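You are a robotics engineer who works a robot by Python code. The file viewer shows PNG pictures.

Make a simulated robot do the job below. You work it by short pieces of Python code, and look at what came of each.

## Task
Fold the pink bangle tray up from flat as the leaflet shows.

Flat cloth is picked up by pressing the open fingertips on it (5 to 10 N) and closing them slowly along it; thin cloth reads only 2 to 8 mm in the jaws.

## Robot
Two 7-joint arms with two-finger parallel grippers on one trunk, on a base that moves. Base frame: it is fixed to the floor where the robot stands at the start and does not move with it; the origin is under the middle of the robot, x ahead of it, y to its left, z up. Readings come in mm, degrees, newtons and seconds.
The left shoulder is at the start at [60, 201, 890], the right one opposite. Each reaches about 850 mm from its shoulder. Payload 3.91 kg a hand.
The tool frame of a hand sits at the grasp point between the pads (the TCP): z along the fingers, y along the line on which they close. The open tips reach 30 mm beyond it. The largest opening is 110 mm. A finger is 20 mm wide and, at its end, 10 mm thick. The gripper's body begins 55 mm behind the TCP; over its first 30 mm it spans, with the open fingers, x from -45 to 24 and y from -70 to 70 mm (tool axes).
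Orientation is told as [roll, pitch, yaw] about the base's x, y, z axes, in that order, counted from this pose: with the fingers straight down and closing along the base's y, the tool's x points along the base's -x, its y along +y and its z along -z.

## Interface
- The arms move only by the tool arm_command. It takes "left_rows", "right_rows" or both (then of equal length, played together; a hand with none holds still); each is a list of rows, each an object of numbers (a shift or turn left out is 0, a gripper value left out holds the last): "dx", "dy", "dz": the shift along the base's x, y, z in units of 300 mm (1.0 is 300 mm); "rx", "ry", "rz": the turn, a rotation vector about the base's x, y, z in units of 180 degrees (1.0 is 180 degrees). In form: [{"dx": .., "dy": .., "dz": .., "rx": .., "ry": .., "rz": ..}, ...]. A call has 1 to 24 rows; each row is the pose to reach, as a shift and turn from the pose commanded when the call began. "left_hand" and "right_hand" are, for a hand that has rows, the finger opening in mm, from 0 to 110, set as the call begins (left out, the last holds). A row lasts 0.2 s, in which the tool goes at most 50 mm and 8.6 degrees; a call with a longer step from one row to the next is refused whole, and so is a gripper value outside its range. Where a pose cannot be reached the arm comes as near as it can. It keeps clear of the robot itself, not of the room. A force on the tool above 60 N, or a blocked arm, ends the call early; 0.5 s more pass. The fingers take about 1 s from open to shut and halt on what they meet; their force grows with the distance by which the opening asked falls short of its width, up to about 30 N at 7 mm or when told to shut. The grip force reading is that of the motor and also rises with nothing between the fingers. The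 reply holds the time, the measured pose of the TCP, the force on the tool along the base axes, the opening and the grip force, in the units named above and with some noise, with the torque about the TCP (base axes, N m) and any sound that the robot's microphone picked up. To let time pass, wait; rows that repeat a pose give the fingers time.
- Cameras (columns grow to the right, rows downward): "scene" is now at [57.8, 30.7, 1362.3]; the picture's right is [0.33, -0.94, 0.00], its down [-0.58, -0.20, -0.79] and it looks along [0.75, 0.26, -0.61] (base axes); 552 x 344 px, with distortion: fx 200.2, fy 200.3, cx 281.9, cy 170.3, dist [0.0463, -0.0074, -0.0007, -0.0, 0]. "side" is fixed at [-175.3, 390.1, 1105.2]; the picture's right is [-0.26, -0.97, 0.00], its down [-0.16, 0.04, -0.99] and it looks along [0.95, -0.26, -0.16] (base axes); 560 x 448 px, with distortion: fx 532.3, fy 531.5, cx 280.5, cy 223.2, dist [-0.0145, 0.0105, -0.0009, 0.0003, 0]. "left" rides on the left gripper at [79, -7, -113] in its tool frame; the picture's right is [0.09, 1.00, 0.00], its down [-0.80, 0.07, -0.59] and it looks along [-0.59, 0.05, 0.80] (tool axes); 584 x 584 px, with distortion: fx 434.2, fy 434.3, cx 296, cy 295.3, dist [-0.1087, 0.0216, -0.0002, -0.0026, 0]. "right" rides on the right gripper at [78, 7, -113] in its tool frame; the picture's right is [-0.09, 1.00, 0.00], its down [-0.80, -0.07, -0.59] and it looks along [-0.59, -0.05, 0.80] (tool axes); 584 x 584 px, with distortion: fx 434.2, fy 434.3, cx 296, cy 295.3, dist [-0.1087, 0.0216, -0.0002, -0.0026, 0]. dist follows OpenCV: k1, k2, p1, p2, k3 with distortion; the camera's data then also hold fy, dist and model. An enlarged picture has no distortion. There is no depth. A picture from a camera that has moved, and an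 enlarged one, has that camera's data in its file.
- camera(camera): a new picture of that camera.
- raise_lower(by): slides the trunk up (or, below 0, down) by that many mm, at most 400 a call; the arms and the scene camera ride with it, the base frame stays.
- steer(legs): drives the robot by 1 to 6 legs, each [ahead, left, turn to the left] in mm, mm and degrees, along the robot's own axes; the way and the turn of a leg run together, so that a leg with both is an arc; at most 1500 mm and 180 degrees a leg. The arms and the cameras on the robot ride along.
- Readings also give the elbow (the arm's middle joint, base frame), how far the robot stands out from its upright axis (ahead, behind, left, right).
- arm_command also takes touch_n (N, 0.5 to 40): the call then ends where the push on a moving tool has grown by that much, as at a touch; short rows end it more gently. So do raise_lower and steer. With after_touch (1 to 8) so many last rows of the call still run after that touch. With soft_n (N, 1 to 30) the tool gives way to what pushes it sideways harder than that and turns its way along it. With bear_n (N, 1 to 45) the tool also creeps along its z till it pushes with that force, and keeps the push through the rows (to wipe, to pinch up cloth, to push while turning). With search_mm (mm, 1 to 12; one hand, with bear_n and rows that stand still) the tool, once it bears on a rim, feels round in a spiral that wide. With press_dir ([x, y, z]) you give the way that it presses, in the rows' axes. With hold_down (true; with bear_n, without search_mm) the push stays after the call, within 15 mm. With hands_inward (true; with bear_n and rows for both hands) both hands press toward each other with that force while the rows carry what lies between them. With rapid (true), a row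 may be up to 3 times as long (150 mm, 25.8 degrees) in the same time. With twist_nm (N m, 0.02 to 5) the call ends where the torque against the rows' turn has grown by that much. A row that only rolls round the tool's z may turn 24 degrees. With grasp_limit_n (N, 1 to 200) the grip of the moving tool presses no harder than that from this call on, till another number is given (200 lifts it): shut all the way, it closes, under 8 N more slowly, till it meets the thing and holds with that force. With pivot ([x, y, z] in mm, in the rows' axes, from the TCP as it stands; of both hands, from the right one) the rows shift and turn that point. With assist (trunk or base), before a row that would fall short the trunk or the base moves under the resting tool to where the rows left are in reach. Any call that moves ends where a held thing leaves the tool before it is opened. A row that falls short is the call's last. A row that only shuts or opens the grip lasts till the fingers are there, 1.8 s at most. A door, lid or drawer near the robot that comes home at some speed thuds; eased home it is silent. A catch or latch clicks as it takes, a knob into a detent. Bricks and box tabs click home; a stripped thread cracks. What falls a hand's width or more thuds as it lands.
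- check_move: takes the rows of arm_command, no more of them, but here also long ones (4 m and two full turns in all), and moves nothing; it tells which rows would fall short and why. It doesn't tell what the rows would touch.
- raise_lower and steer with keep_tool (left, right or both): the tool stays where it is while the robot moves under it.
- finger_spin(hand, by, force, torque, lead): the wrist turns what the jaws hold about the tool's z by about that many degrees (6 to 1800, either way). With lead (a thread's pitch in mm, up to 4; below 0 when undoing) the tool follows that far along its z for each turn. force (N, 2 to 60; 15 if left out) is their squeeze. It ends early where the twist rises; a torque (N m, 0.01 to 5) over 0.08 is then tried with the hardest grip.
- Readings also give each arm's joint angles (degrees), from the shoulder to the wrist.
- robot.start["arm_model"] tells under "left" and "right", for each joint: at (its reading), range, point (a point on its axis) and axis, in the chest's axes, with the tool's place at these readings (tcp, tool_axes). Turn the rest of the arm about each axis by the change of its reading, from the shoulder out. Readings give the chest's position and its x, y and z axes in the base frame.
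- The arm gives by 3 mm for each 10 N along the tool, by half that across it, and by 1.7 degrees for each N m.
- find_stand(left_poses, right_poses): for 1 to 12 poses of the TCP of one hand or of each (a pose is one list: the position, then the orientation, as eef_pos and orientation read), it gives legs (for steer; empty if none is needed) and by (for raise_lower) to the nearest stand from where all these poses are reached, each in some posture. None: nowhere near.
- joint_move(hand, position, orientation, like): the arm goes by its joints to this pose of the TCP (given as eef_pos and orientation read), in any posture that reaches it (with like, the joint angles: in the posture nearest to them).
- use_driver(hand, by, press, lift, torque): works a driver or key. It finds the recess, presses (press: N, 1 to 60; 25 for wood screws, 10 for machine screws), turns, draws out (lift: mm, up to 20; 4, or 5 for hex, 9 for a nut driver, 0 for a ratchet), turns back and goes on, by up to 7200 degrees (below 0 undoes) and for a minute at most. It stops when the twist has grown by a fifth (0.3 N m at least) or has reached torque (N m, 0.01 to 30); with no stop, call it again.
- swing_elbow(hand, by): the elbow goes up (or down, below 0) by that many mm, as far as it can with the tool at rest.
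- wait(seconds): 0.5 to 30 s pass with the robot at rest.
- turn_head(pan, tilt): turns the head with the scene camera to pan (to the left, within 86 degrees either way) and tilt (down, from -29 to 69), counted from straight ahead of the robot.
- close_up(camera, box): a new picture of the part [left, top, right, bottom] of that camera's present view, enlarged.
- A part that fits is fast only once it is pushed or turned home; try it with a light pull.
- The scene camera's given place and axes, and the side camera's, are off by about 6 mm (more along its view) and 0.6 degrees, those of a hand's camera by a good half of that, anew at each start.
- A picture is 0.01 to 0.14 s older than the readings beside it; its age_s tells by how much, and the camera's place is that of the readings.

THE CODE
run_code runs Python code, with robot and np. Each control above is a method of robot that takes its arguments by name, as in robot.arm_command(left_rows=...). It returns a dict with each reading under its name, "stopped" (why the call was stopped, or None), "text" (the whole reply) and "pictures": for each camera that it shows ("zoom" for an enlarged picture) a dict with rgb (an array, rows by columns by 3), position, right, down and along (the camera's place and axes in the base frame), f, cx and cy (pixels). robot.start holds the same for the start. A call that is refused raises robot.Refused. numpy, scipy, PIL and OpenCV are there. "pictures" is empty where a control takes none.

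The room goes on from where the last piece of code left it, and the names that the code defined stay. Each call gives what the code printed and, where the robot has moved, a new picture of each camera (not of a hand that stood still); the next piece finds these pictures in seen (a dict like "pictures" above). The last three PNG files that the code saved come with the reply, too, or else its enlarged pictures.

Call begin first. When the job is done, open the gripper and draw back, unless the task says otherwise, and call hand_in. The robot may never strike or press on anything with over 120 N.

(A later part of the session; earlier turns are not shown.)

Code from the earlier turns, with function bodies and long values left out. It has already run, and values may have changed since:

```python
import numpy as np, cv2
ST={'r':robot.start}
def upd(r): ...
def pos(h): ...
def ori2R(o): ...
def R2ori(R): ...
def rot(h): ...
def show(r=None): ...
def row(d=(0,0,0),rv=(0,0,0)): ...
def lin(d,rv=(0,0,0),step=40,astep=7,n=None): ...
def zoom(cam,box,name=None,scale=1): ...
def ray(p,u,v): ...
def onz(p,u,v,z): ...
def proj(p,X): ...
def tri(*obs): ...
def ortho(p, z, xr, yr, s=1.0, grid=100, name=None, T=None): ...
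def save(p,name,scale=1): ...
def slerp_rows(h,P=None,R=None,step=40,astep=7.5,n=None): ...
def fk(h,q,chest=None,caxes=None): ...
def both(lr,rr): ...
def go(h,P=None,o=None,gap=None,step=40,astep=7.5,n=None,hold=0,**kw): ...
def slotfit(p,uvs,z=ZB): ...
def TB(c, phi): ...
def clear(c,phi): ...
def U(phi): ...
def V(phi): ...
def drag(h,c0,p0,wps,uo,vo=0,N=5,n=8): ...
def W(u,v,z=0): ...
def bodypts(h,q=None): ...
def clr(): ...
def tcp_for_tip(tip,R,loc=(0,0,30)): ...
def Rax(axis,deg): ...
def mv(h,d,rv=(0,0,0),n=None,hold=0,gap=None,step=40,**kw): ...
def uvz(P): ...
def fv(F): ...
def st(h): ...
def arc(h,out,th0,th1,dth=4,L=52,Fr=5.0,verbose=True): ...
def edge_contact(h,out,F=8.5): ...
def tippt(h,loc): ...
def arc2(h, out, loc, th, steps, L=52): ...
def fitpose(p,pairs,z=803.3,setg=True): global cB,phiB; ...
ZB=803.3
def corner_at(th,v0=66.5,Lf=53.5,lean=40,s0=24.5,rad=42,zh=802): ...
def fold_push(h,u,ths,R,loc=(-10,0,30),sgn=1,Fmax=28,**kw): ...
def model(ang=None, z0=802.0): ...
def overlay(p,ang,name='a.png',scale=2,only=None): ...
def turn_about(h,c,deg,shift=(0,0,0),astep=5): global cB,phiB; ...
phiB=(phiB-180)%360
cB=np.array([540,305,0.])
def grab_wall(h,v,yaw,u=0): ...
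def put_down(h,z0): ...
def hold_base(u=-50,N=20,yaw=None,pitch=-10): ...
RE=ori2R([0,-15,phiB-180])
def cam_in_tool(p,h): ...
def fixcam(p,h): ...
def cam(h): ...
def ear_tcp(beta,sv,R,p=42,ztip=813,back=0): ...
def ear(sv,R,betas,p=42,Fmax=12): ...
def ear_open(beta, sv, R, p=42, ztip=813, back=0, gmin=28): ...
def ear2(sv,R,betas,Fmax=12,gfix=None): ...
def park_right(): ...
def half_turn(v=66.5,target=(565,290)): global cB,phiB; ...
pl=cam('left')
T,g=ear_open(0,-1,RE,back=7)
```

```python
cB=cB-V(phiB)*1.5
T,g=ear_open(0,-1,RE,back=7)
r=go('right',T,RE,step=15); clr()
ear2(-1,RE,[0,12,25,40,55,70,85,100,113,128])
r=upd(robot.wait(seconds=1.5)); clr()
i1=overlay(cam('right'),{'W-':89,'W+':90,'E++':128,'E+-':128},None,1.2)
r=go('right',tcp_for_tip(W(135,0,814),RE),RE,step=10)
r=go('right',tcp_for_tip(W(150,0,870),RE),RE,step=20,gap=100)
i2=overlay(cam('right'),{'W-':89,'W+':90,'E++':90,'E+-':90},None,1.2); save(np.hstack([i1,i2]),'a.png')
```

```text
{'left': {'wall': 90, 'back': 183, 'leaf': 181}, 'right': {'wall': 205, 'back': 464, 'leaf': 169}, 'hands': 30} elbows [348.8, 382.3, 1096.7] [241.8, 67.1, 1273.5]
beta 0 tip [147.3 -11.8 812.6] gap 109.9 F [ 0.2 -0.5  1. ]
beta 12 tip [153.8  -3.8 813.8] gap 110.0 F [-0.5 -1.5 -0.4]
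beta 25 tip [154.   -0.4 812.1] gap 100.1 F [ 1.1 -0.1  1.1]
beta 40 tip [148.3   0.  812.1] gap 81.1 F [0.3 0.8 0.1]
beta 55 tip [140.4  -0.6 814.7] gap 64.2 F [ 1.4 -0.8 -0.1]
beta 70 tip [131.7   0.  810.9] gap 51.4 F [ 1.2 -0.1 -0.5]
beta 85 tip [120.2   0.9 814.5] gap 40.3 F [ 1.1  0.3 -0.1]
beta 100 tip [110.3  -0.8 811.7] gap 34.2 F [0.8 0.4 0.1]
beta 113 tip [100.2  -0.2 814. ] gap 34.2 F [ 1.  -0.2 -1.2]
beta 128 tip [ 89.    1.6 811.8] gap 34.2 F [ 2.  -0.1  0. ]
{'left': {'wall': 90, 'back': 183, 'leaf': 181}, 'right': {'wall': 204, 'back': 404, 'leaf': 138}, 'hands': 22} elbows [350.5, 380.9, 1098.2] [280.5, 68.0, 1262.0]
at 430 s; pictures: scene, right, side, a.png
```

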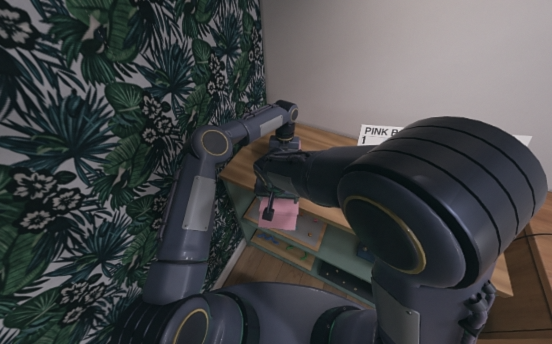

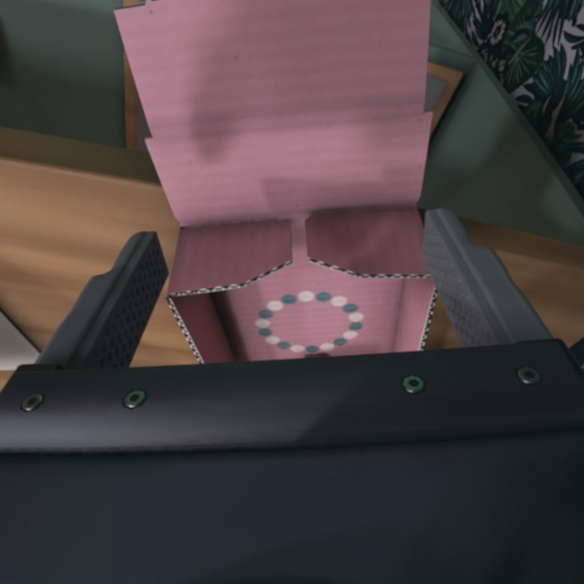

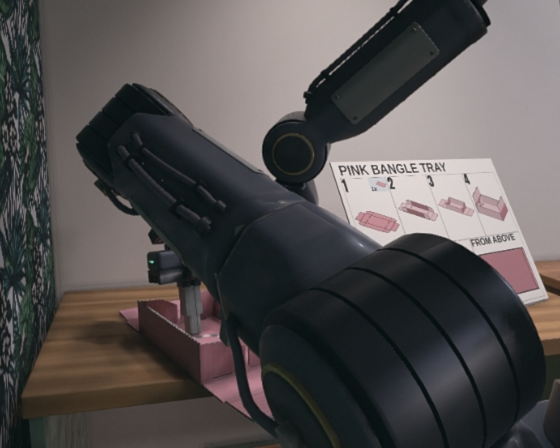

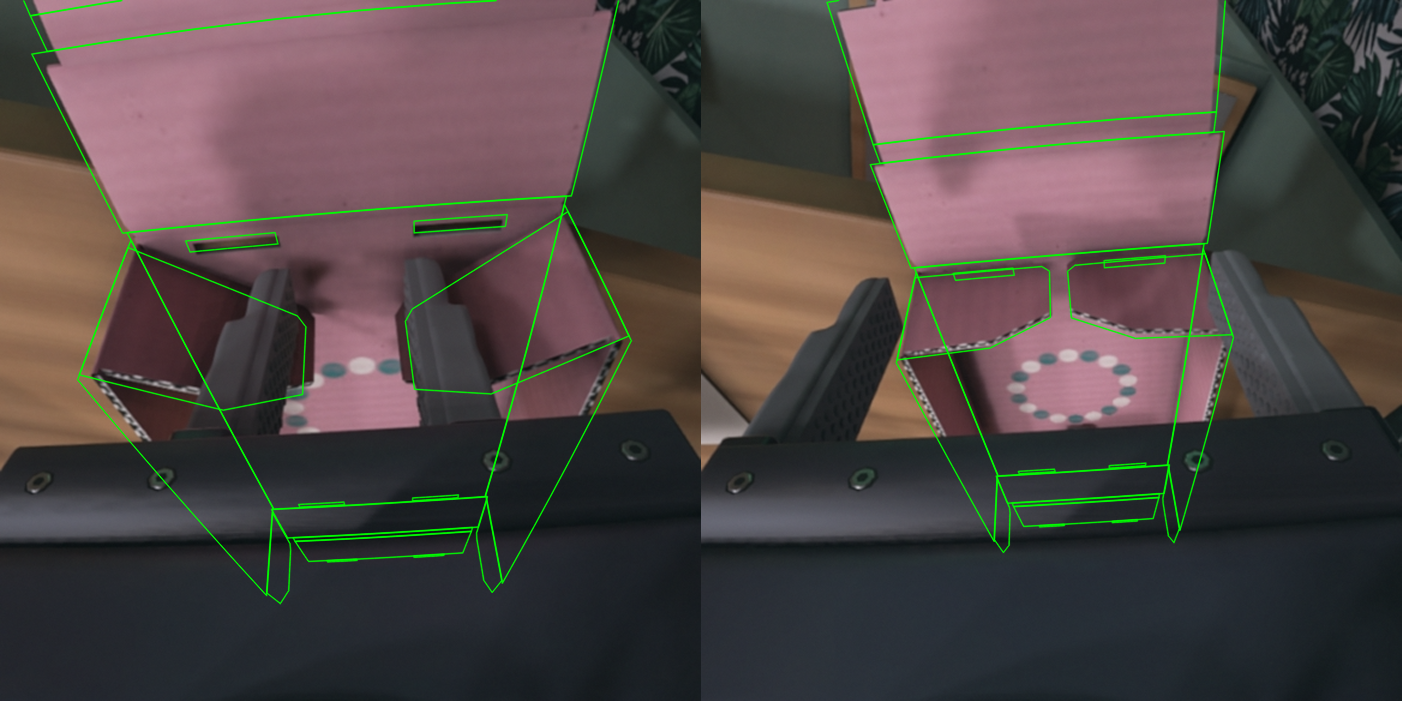

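```python
def Rlean(lean): return Rax(np.cross([0,0,1.],U(phiB)),lean+1e-6)@ori2R([0,0,phiB-90])
RD=Rlean(30); print(RD[:,1],RD[:,2],R2ori(RD))
def near_tcp(u,z,R,g,v=0): return tcp_for_tip(W(u,v,z),R,(0,g/2,30))
r=go('right',tcp_for_tip(W(170,25,900),RE),RE,gap=60)
T=near_tcp(236,850,RD,60)
print(robot.check_move(right_rows=slerp_rows('right',T,RD))['text'])
r=go('right',T,RD); clr(); print(r['right_joint angles'], uvz(pos('right')),uvz(T))
T=near_tcp(234,782,RD,60)
print(robot.check_move(right_rows=slerp_rows('right',T,RD))['text'])
overlay(cam('right'),{'W-':89,'W+':90,'E++':88,'E+-':88},'a.png',1.6)
```

```text
[-0.8 -0.3 -0.5] [ 0.5  0.2 -0.9] [-30.   -0.  109.9]
every row is in reach
{'left': {'wall': 90, 'back': 183, 'leaf': 181}, 'right': {'wall': 282, 'back': 533, 'leaf': 229}, 'hands': 42} elbows [350.0, 380.3, 1097.3] [192.7, -3.7, 1312.8]
[-79.1, 37.7, -25.4, 123.3, -45.3, 29.2, 4.6] [226.8   2.  891.9] [225.   0. 891.]
every row is in reach
at 434 s; pictures: scene, right, side, a.png
```

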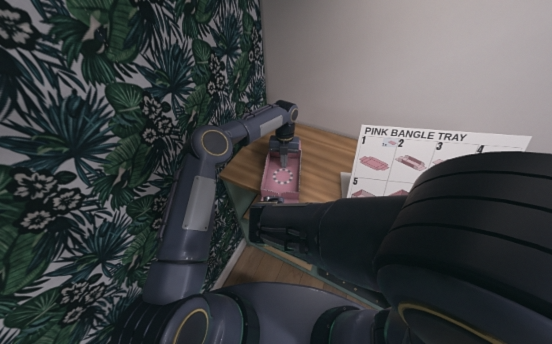

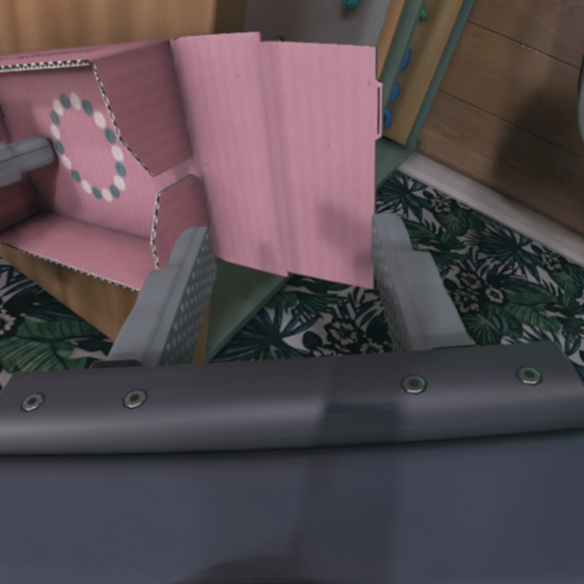

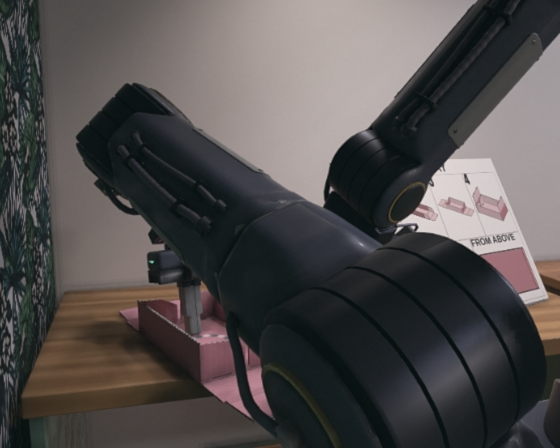

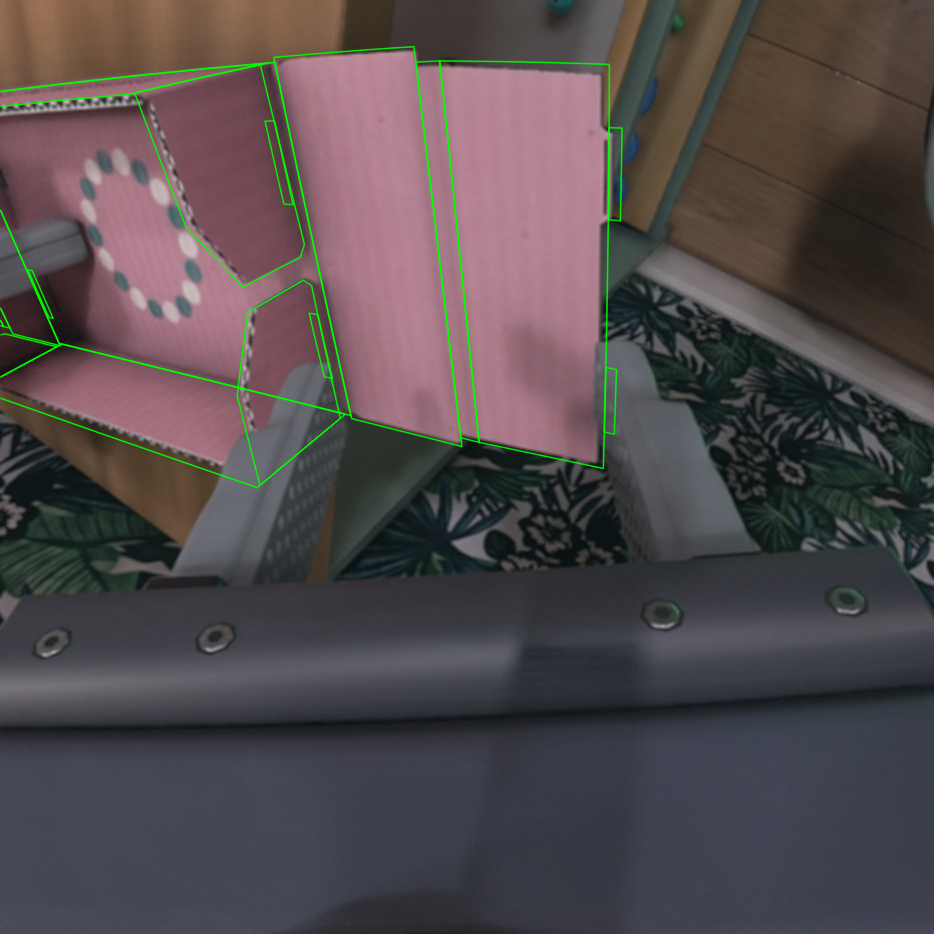

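```python
r=go('right',near_tcp(234,782,RD,60),RD,step=15); clr()
def endC(psi,lean=30,s=22,Rr=110):
    a=np.radians(psi); l=np.radians(lean)
    if psi<=52: return np.array([109+Rr*np.cos(a)-s*np.sin(l),800.6+Rr*np.sin(a)-s*np.cos(l)])
    c=endC(52,lean,s,Rr)-[109,802]; rr=np.linalg.norm(c); a0=np.arctan2(c[1],c[0])+np.radians(psi-52)
    return np.array([109+rr*np.cos(a0),802+rr*np.sin(a0)])
def end_raise(psis,Fmax=10):
    for ps in psis:
        c=endC(ps); r=go('right',near_tcp(c[0],c[1],RD,60),RD,step=7,hold=2); F=fv(r['right_ft_force'])
        print('psi',ps,'C',uvz(tippt('right',(0,30,30))),'F',F)
        if np.linalg.norm(F)>Fmax or r['stopped']: print('halt'); break
end_raise([0,8,16,24]); i1=cam('right')['rgb']
end_raise([33,42,52,60]); clr()
i2=overlay(cam('right'),{'W-':89,'W+':90,'E++':88,'E+-':88,'D+':52,'S+':8,'I+':8},None,1)
save(np.hstack([i1,i2]),'a.png',1.2)
```

```text
{'left': {'wall': 90, 'back': 183, 'leaf': 181}, 'right': {'wall': 278, 'back': 531, 'leaf': 204}, 'hands': 43} elbows [350.0, 380.3, 1097.3] [154.8, 70.4, 1276.4]
psi 0 C [208.5   1.1 780.6] F [-0.6 -0.5 -0.3]
psi 8 C [207.7   0.6 797.3] F [ 1.9  0.6 -0.2]
psi 16 C [202.5  -0.6 812.7] F [ 3.  -0.5 -0.8]
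psi 24 C [199.3   1.4 824.8] F [1.3 0.4 0. ]
psi 33 C [189.8  -0.3 841.1] F [ 1.1  1.3 -0.3]
psi 42 C [180.   -1.1 855.2] F [ 1.3 -0.2 -0.7]
psi 52 C [164.7   0.6 868.6] F [1.7 0.  1.2]
psi 60 C [157.7   0.8 875.3] F [ 1.6 -0.3 -0.3]
{'left': {'wall': 90, 'back': 183, 'leaf': 181}, 'right': {'wall': 254, 'back': 459, 'leaf': 181}, 'hands': 37} elbows [350.0, 380.3, 1097.3] [241.5, -5.1, 1307.3]
at 445 s; pictures: scene, right, side, a.png
```

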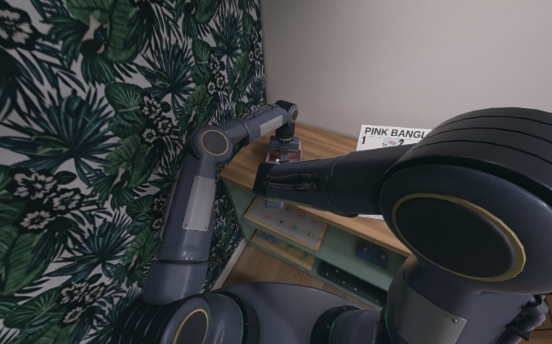

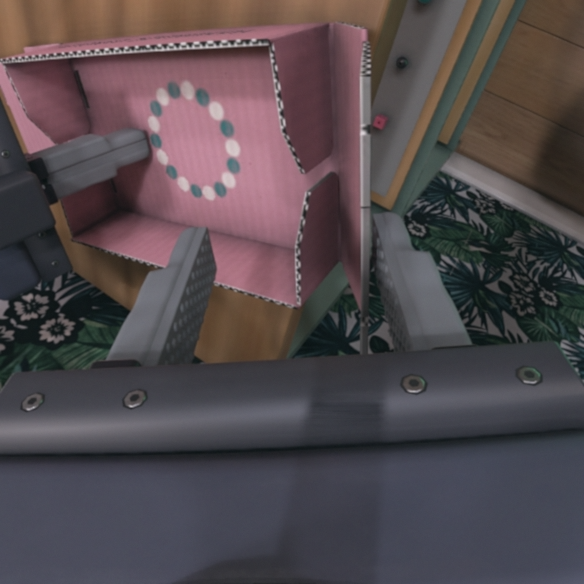

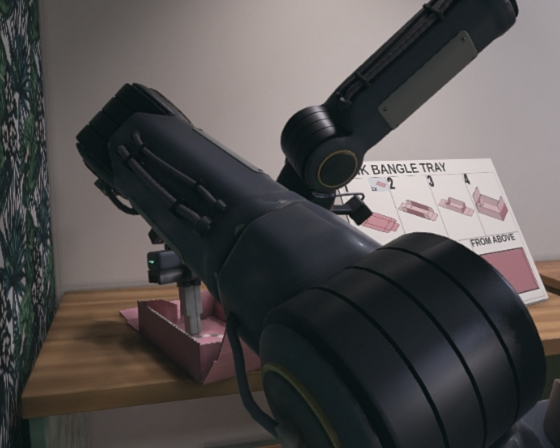

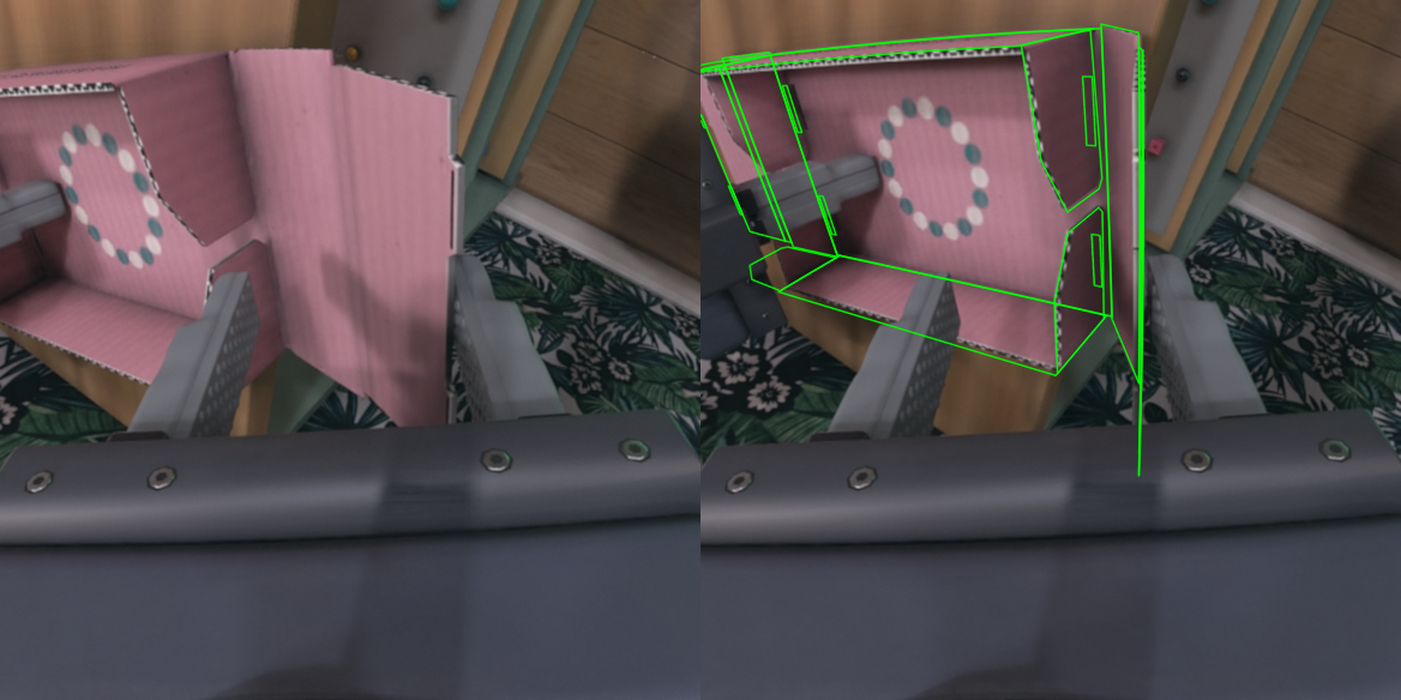

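```python
end_raise([70,80,90,96,102]); clr()
i1=overlay(cam('right'),{'W-':89,'W+':90,'E++':90,'E+-':90,'D+':90,'S+':10,'I+':10},None,1.2,only=['D+','S+','I+'])
pz=zoom('side',[130,290,270,410]); i2=overlay(pz,{'W-':89,'W+':90,'E++':90,'E+-':90,'D+':90,'S+':10,'I+':10},None,1.2,only=['D+','S+','I+','W-'])
save(i1,'a.png'); save(i2,'b.png')
```

```text
psi 70 C [141.1   0.6 883.9] F [ 0.5  1.2 -0.1]
psi 80 C [128.4   0.1 886.4] F [1.2 0.5 1.1]
psi 90 C [114.2  -2.5 889.3] F [ 1.8 -0.   1.2]
psi 96 C [104.1  -1.  888.9] F [ 0.9  0.4 -0.3]
psi 102 C [ 94.    1.  887.9] F [ 1.9 -0.1 -0.1]
{'left': {'wall': 90, 'back': 183, 'leaf': 181}, 'right': {'wall': 233, 'back': 399, 'leaf': 147}, 'hands': -2} elbows [347.3, 383.6, 1098.9] [278.2, 4.9, 1296.3]
at 450 s; pictures: scene, right, side, a.png, b.png
```

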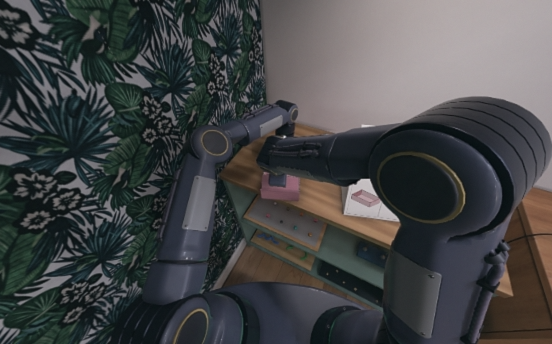

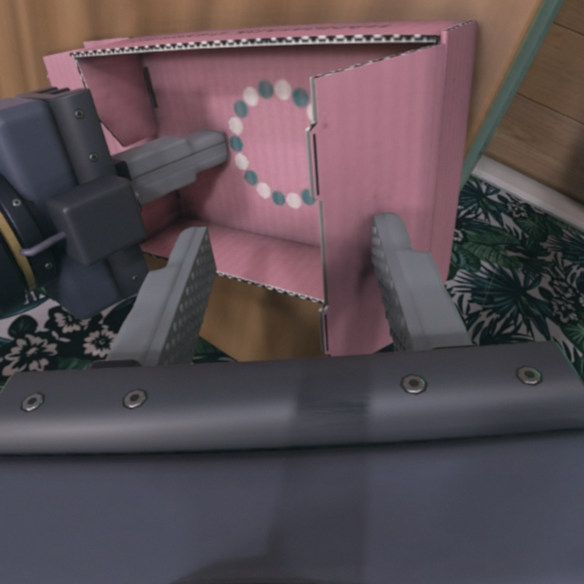

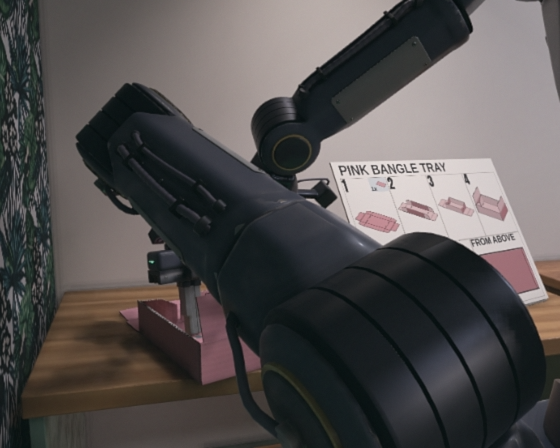

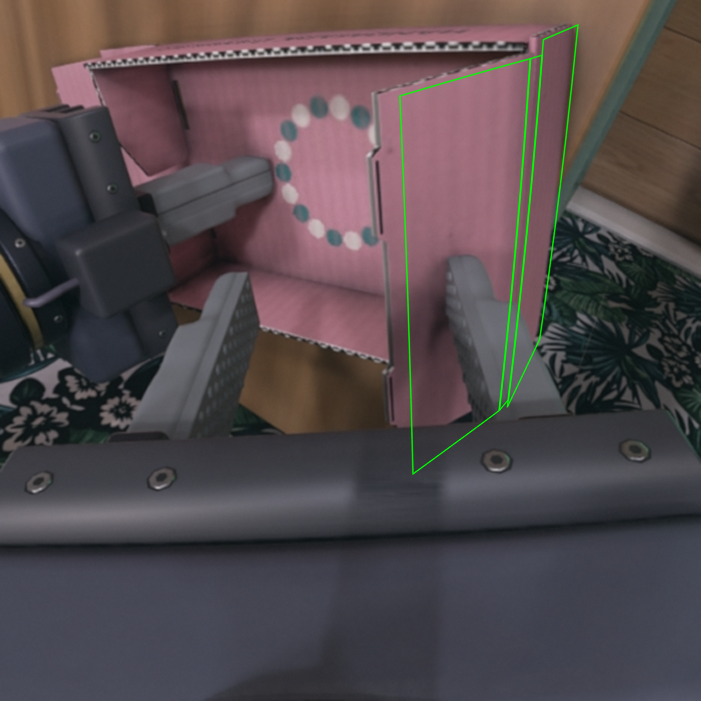

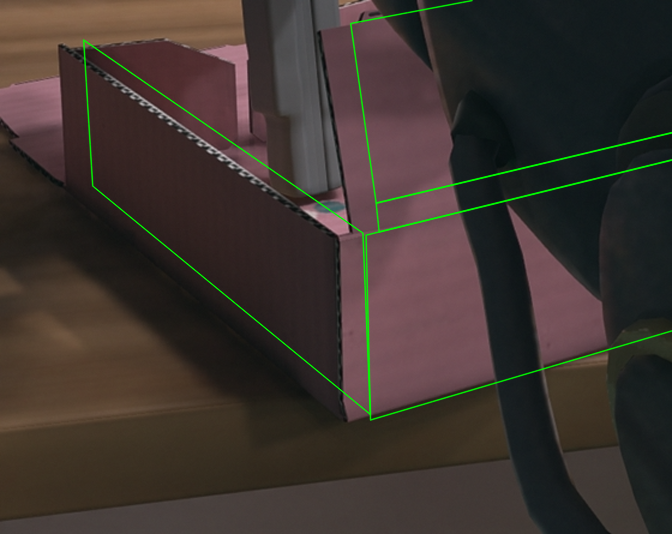

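```python
r=upd(robot.wait(seconds=2))
end_raise([90,75,60]); 
r=go('right',near_tcp(195,885,RD,60),RD,step=10); clr()
r=go('right',near_tcp(215,940,RD,60),RD,step=20); clr()
i1=overlay(cam('right'),{'W-':89,'W+':90,'E++':90,'E+-':90,'D+':60,'S+':0,'I+':0},None,1.5,only=['D+','S+','I+'])
pz=zoom('side',[130,290,290,420]); i2=overlay(pz,{'W-':89,'W+':90,'E++':90,'E+-':90,'D+':60},None,1.5,only=['D+','S+','I+','W-'])
save(i1,'a.png'); save(i2,'b.png')
```

```text
psi 90 C [112.1   0.8 889.3] F [ 0.8 -1.5 -0.6]
psi 75 C [134.5   0.3 885.7] F [ 0.6  0.2 -0.4]
psi 60 C [156.8   0.1 875.2] F [ 0.4  0.2 -0.5]
{'left': {'wall': 90, 'back': 183, 'leaf': 181}, 'right': {'wall': 266, 'back': 495, 'leaf': 211}, 'hands': 45} elbows [350.2, 383.9, 1098.0] [225.3, -26.5, 1315.0]
{'left': {'wall': 90, 'back': 183, 'leaf': 182}, 'right': {'wall': 271, 'back': 514, 'leaf': 248}, 'hands': 44} elbows [350.2, 383.9, 1098.0] [220.9, -71.4, 1327.0]
at 458 s; pictures: scene, right, side, a.png, b.png
```

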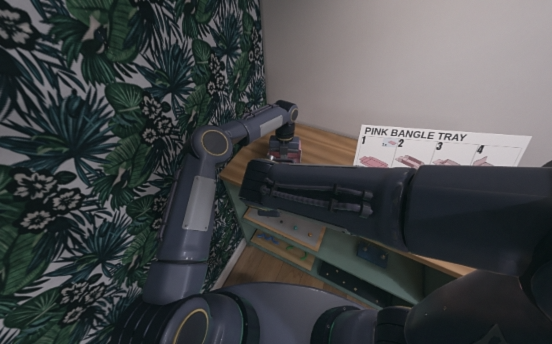

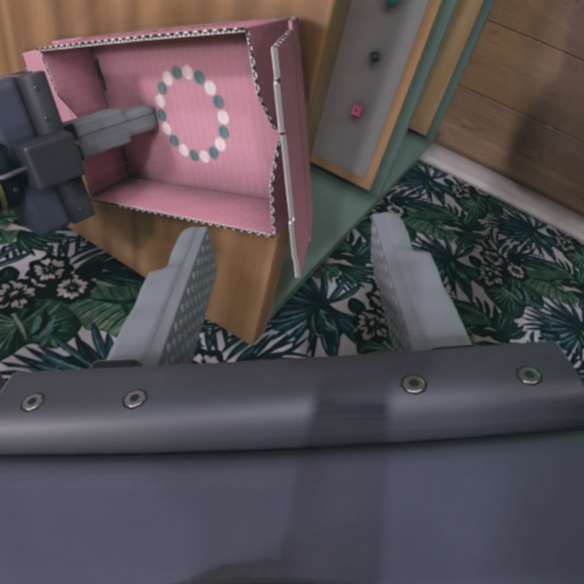

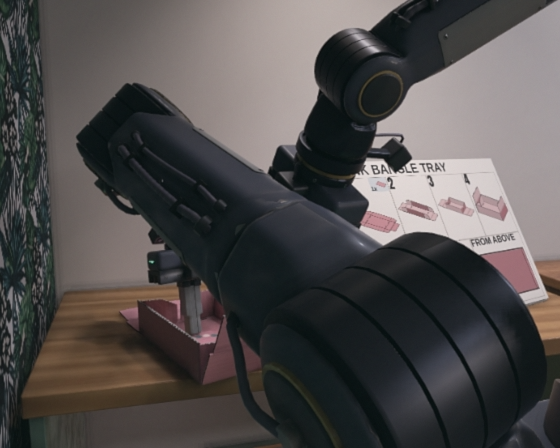

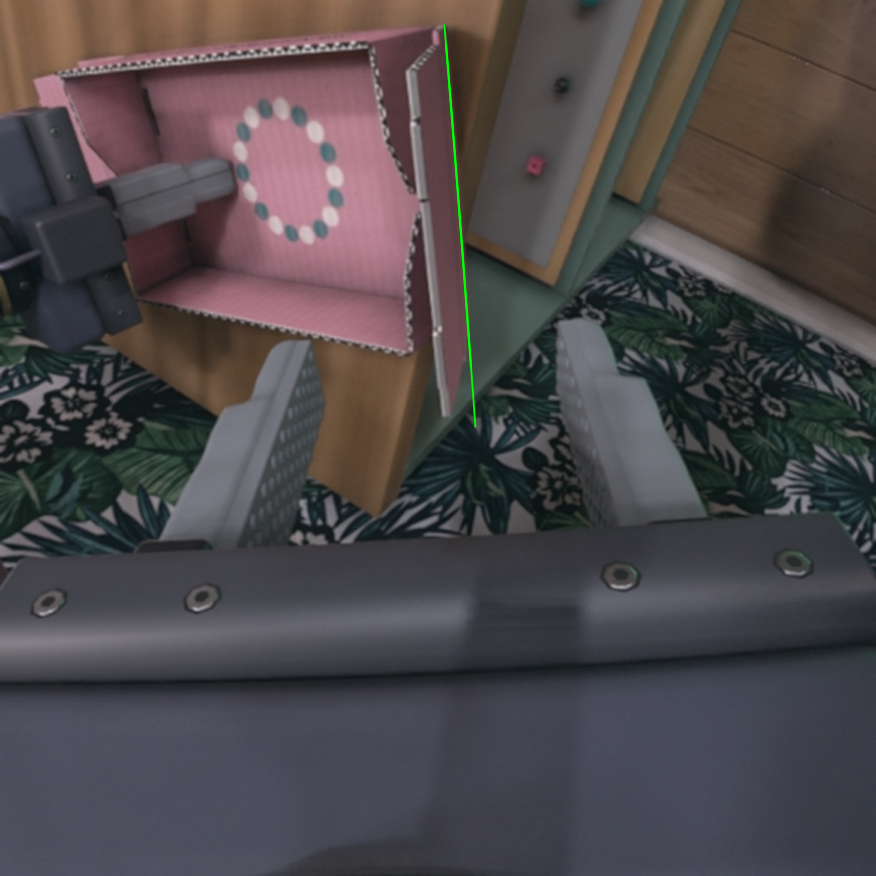

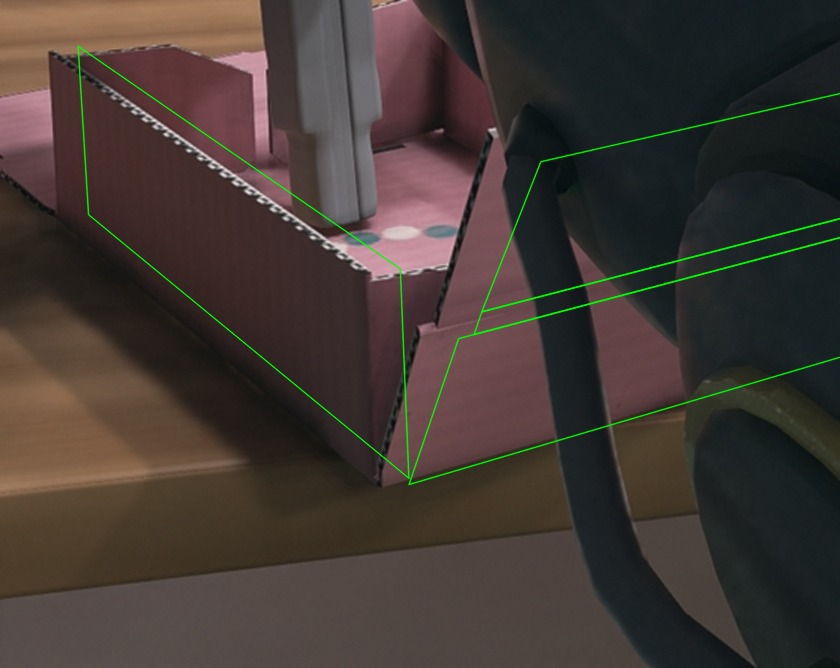

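```python
r=go('right',[370,80,1040],[0,-15,60]); r=go('right',[370,-10,1080],[0,-15,43]); clr()
r=mv('left',[0,0,90],step=30)
r=go('left',W(0,66,925),[0,0,phiB-360],gap=40); clr()
pl=cam('left'); overlay(pl,{'W-':90,'W+':90,'E++':88,'E+-':88,'D+':65},'a.png',1.6)
```

```text
{'left': {'wall': 92, 'back': 183, 'leaf': 180}, 'right': {'wall': 486, 'back': 490, 'leaf': 240}, 'hands': 248} elbows [350.2, 383.9, 1098.0] [208.6, -327.6, 1252.2]
{'left': {'wall': 107, 'back': 231, 'leaf': 76}, 'right': {'wall': 485, 'back': 488, 'leaf': 238}, 'hands': 210} elbows [307.9, 368.0, 1184.1] [205.2, -329.9, 1252.1]
at 464 s; pictures: scene, right, left, side, a.png
```

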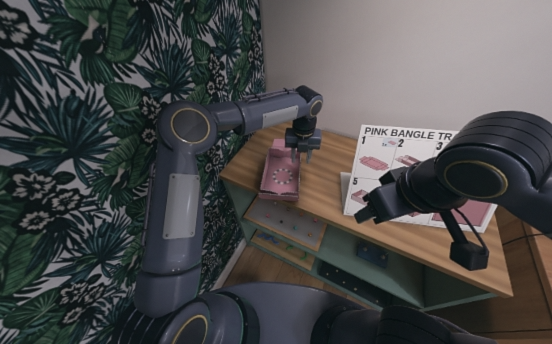

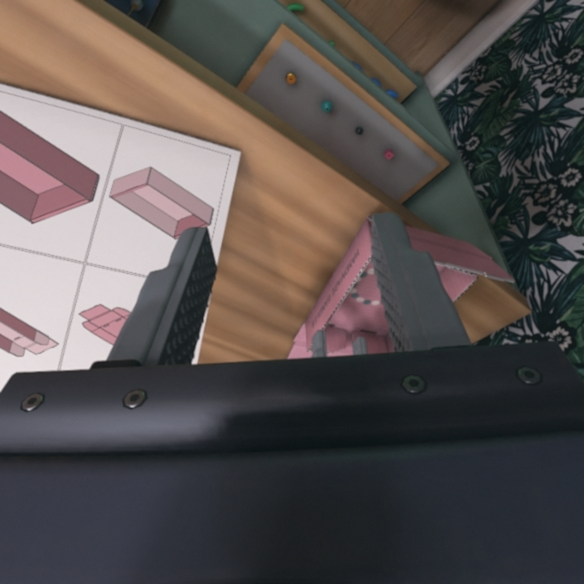

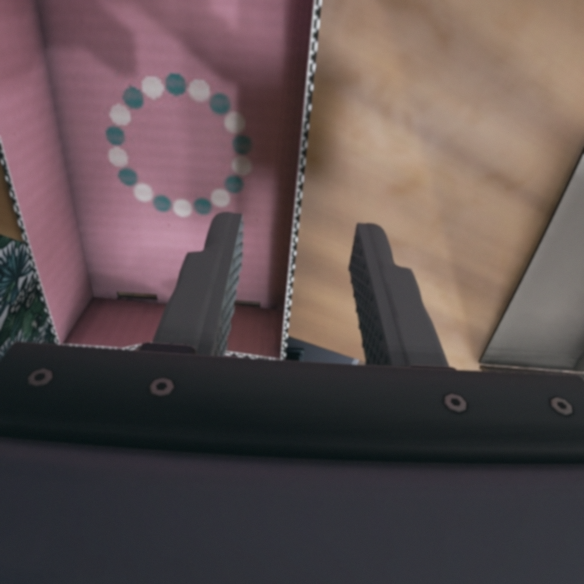

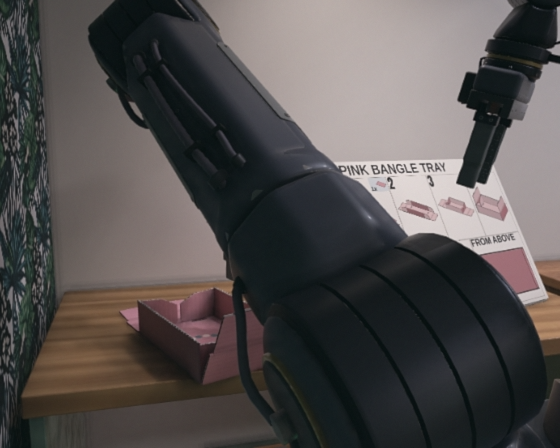

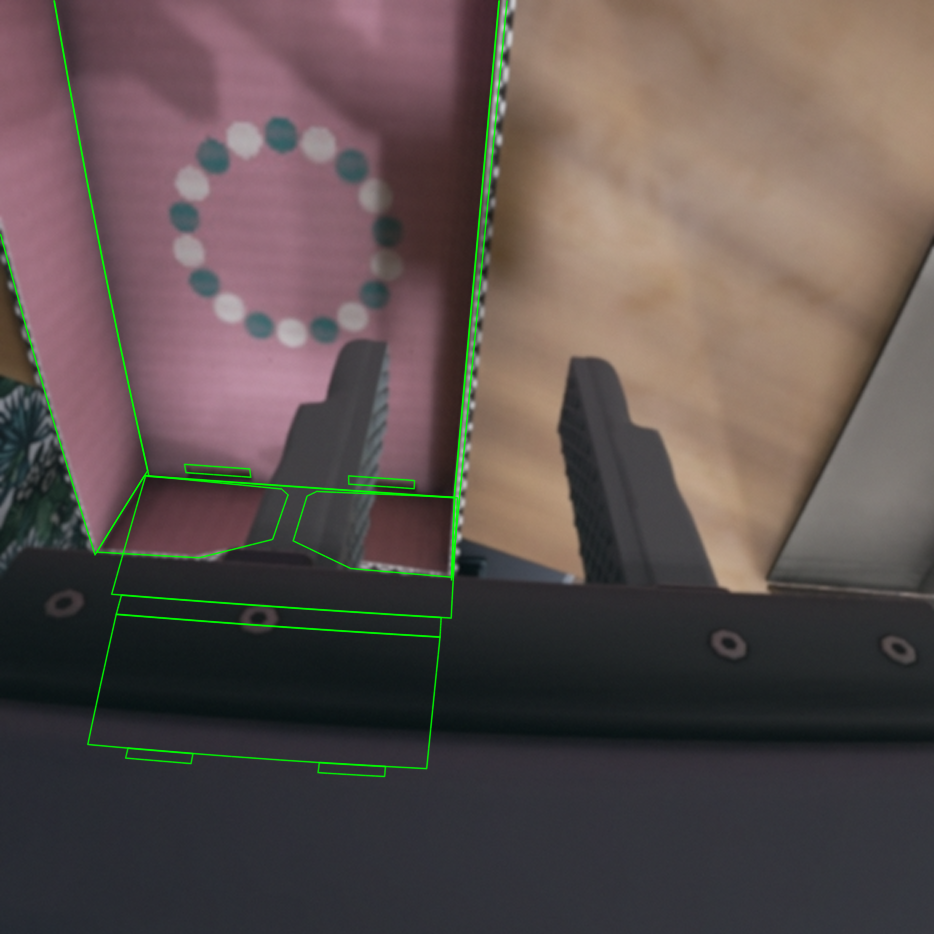

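```python
z0=grab_wall('left',66.5,phiB-360)
r=mv('left',[0,0,35],n=4)
r=turn_about('left',cB,40,shift=(550-cB[0],278-cB[1],0)); clr()
r=turn_about('left',cB,55); clr()
r=turn_about('left',cB,55); clr()
r=turn_about('left',cB,52,shift=(575-cB[0],297-cB[1],0)); clr()
phiB=(phiB-180)%360; print(phiB)
put_down('left',z0)
r=go('left',W(45,0,965),[0,0,phiB-180],gap=100); clr()
pl=cam('left'); overlay(pl,{'W-':90,'W+':90,'E-+':88,'E--':88,'E++':88,'E+-':88,'D-':65},'a.png',1.8)
```

```text
left uvz [  0.8  66.  847.4] F(uvz) [-0.3  0.5  3. ] ori [-0.1, -0.1, -160.4] gap 2.4
{'left': {'wall': 119, 'back': 236, 'leaf': 115}, 'right': {'wall': 486, 'back': 488, 'leaf': 238}, 'hands': 221} elbows [326.0, 355.7, 1165.6] [204.7, -329.1, 1248.6]
{'left': {'wall': 110, 'back': 222, 'leaf': 175}, 'right': {'wall': 486, 'back': 489, 'leaf': 238}, 'hands': 229} elbows [313.5, 363.3, 1176.9] [204.7, -329.1, 1248.6]
{'left': {'wall': 105, 'back': 302, 'leaf': 196}, 'right': {'wall': 485, 'back': 488, 'leaf': 238}, 'hands': 238} elbows [276.9, 366.8, 1220.4] [206.8, -329.7, 1250.7]
{'left': {'wall': 114, 'back': 310, 'leaf': 218}, 'right': {'wall': 486, 'back': 489, 'leaf': 238}, 'hands': 229} elbows [259.2, 348.0, 1246.0] [206.9, -328.2, 1246.3]
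221.8663086000612
STOP stopped in row 5 (left hand): the force on the tool changed by as much as was asked; the c
left uvz [ -1.1 -68.2 848.1] F(uvz) [-0.6  0.1  0.1] ori [0.1, -0.2, 41.7] gap 2.4
{'left': {'wall': 163, 'back': 301, 'leaf': 132}, 'right': {'wall': 486, 'back': 488, 'leaf': 238}, 'hands': 189} elbows [246.1, 313.6, 1264.0] [203.6, -327.9, 1251.7]
at 487 s; pictures: scene, left, side, a.png
```

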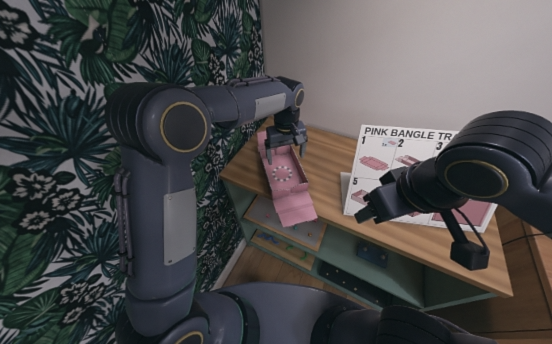

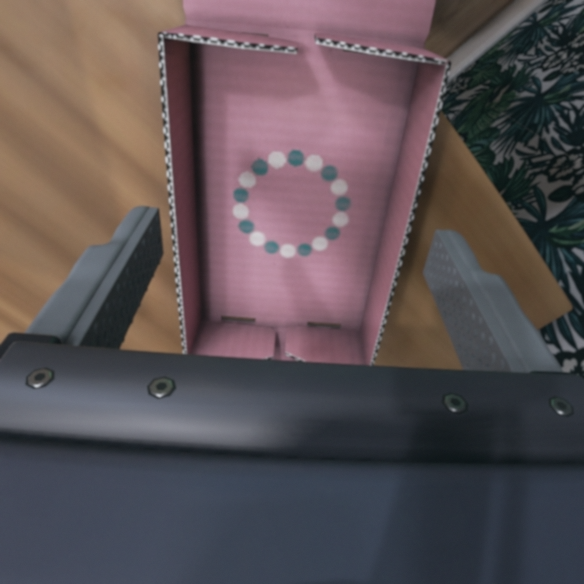

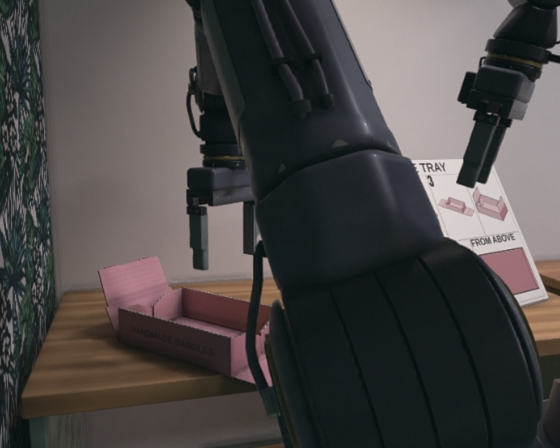

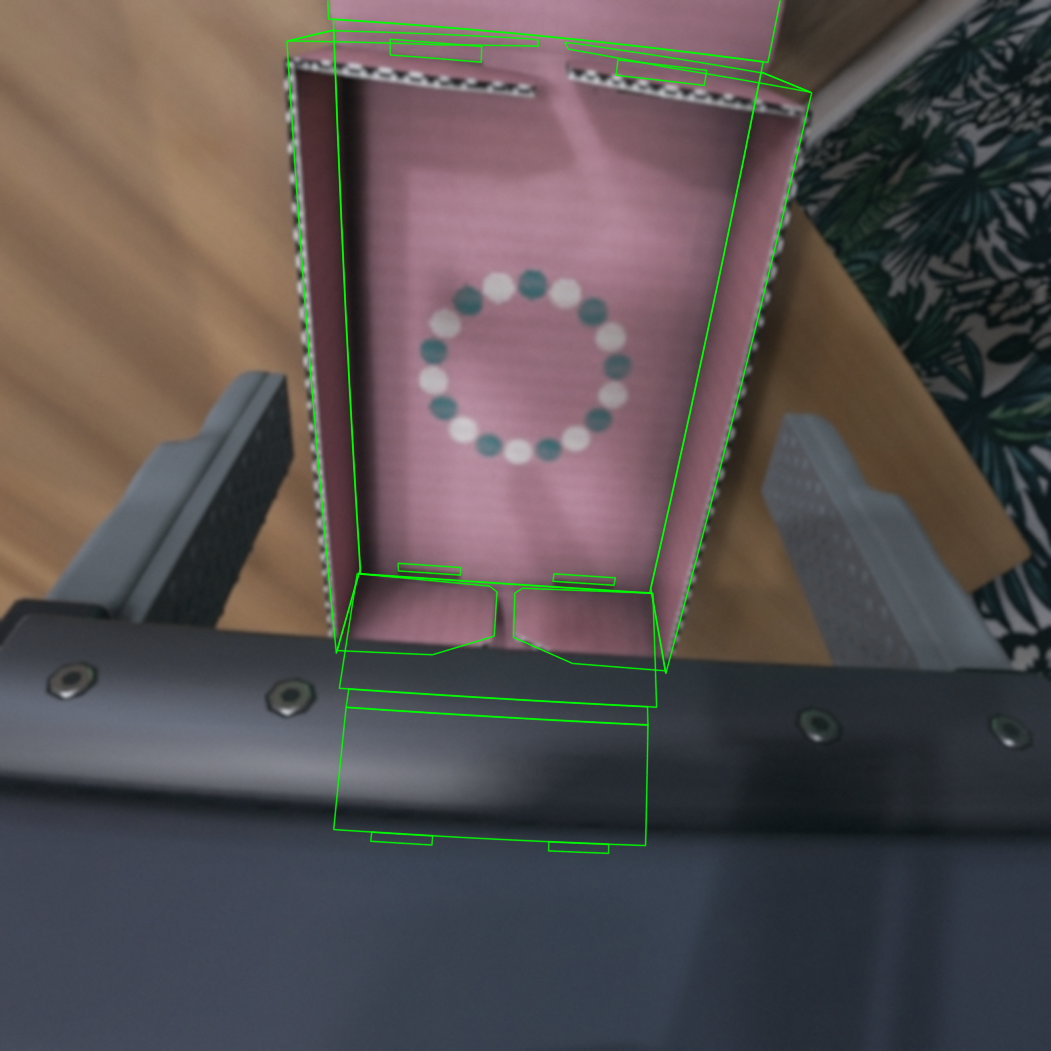

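```python
c=onz(pl,525/1.8,366.5/1.8,ZB); print(uvz(c)); 
cB=cB+U(phiB)*(-3.5)+V(phiB)*0.7
def hold_left(u=-50,v=-28,N=20):
    RL=ori2R([0,-15,phiB-270])
    r=go('left',tcp_for_tip(W(u+20,v,ZB+130),RL),RL,gap=0); clr()
    r=go('left',tcp_for_tip(W(u,v,ZB+70),RL),RL,step=25); 
    r=go('left',tcp_for_tip(W(u,v,ZB+9),RL),RL,step=15); clr()
    r=upd(robot.arm_command(left_rows=[row()]*8,bear_n=N,press_dir=[0,0,-1],hold_down=True)); st('left'); clr(); print(r['left_joint angles'])
hold_left()
RD=Rlean(30)
r=go('right',[390,60,1020],[0,-10,80]); 
for T in (near_tcp(236,860,RD,60),near_tcp(234,782,RD,60)):
    print(T,robot.check_move(right_rows=slerp_rows('right',T,RD))['text'])
R4=Rlean(40); print(robot.check_move(right_rows=slerp_rows('right',near_tcp(215,848,R4,52),R4))['text'])
```

```text
[ -1.3  -0.6 803.3]
{'left': {'wall': 65, 'back': 278, 'leaf': 227}, 'right': {'wall': 486, 'back': 489, 'leaf': 238}, 'hands': 270} elbows [235.6, 408.0, 1234.5] [206.5, -328.9, 1251.7]
{'left': {'wall': 50, 'back': 261, 'leaf': 245}, 'right': {'wall': 486, 'back': 489, 'leaf': 238}, 'hands': 271} elbows [279.6, 423.5, 1181.6] [206.5, -328.9, 1251.7]
left uvz [-51.6 -35.2 834.9] F(uvz) [ 3.2 -3.4 20.3] ori [0.4, -15.0, -48.3] gap 0.2
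{'left': {'wall': 50, 'back': 262, 'leaf': 244}, 'right': {'wall': 486, 'back': 490, 'leaf': 239}, 'hands': 271} elbows [283.8, 425.3, 1178.4] [209.1, -328.6, 1252.7]
[0.2, 53.8, 11.9, 72.3, -21.1, 51.2, -50.0]
[410.5 148.6 901. ] every row is in reach
[412. 150. 823.] every row is in reach
every row is in reach
at 496 s; pictures: scene, right, left, side
```

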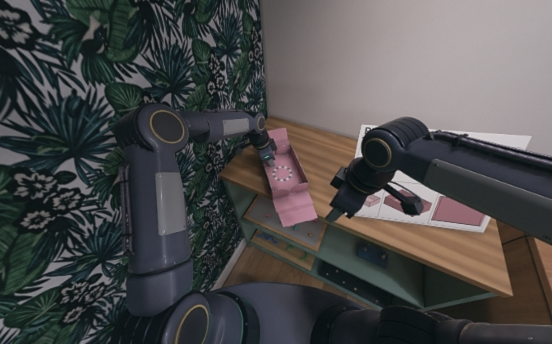

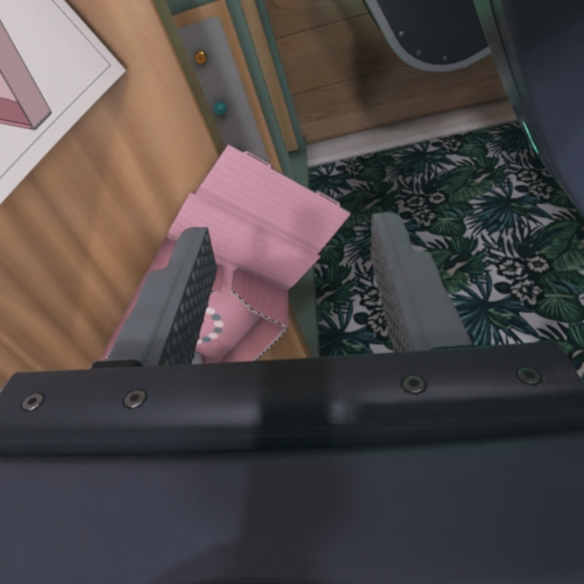

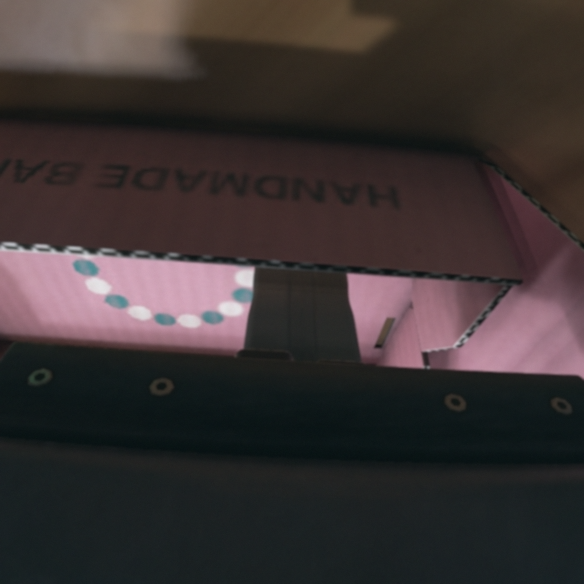

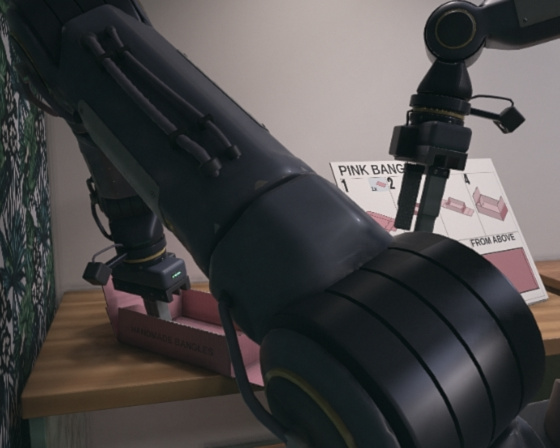

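```python
r=go('right',near_tcp(236,860,RD,60),RD,gap=60); clr(); print(r['right_joint angles'])
pr=cam('right'); overlay(pr,{'W-':90,'W+':90,'E++':98,'E+-':92},'a.png',1.8)
```

```text
{'left': {'wall': 49, 'back': 261, 'leaf': 245}, 'right': {'wall': 345, 'back': 474, 'leaf': 135}, 'hands': 165} elbows [283.8, 425.3, 1178.4] [225.4, -72.7, 1327.1]
[-71.2, 25.4, -38.6, 133.2, -41.9, 11.1, -38.8]
at 498 s; pictures: scene, right, side, a.png
```

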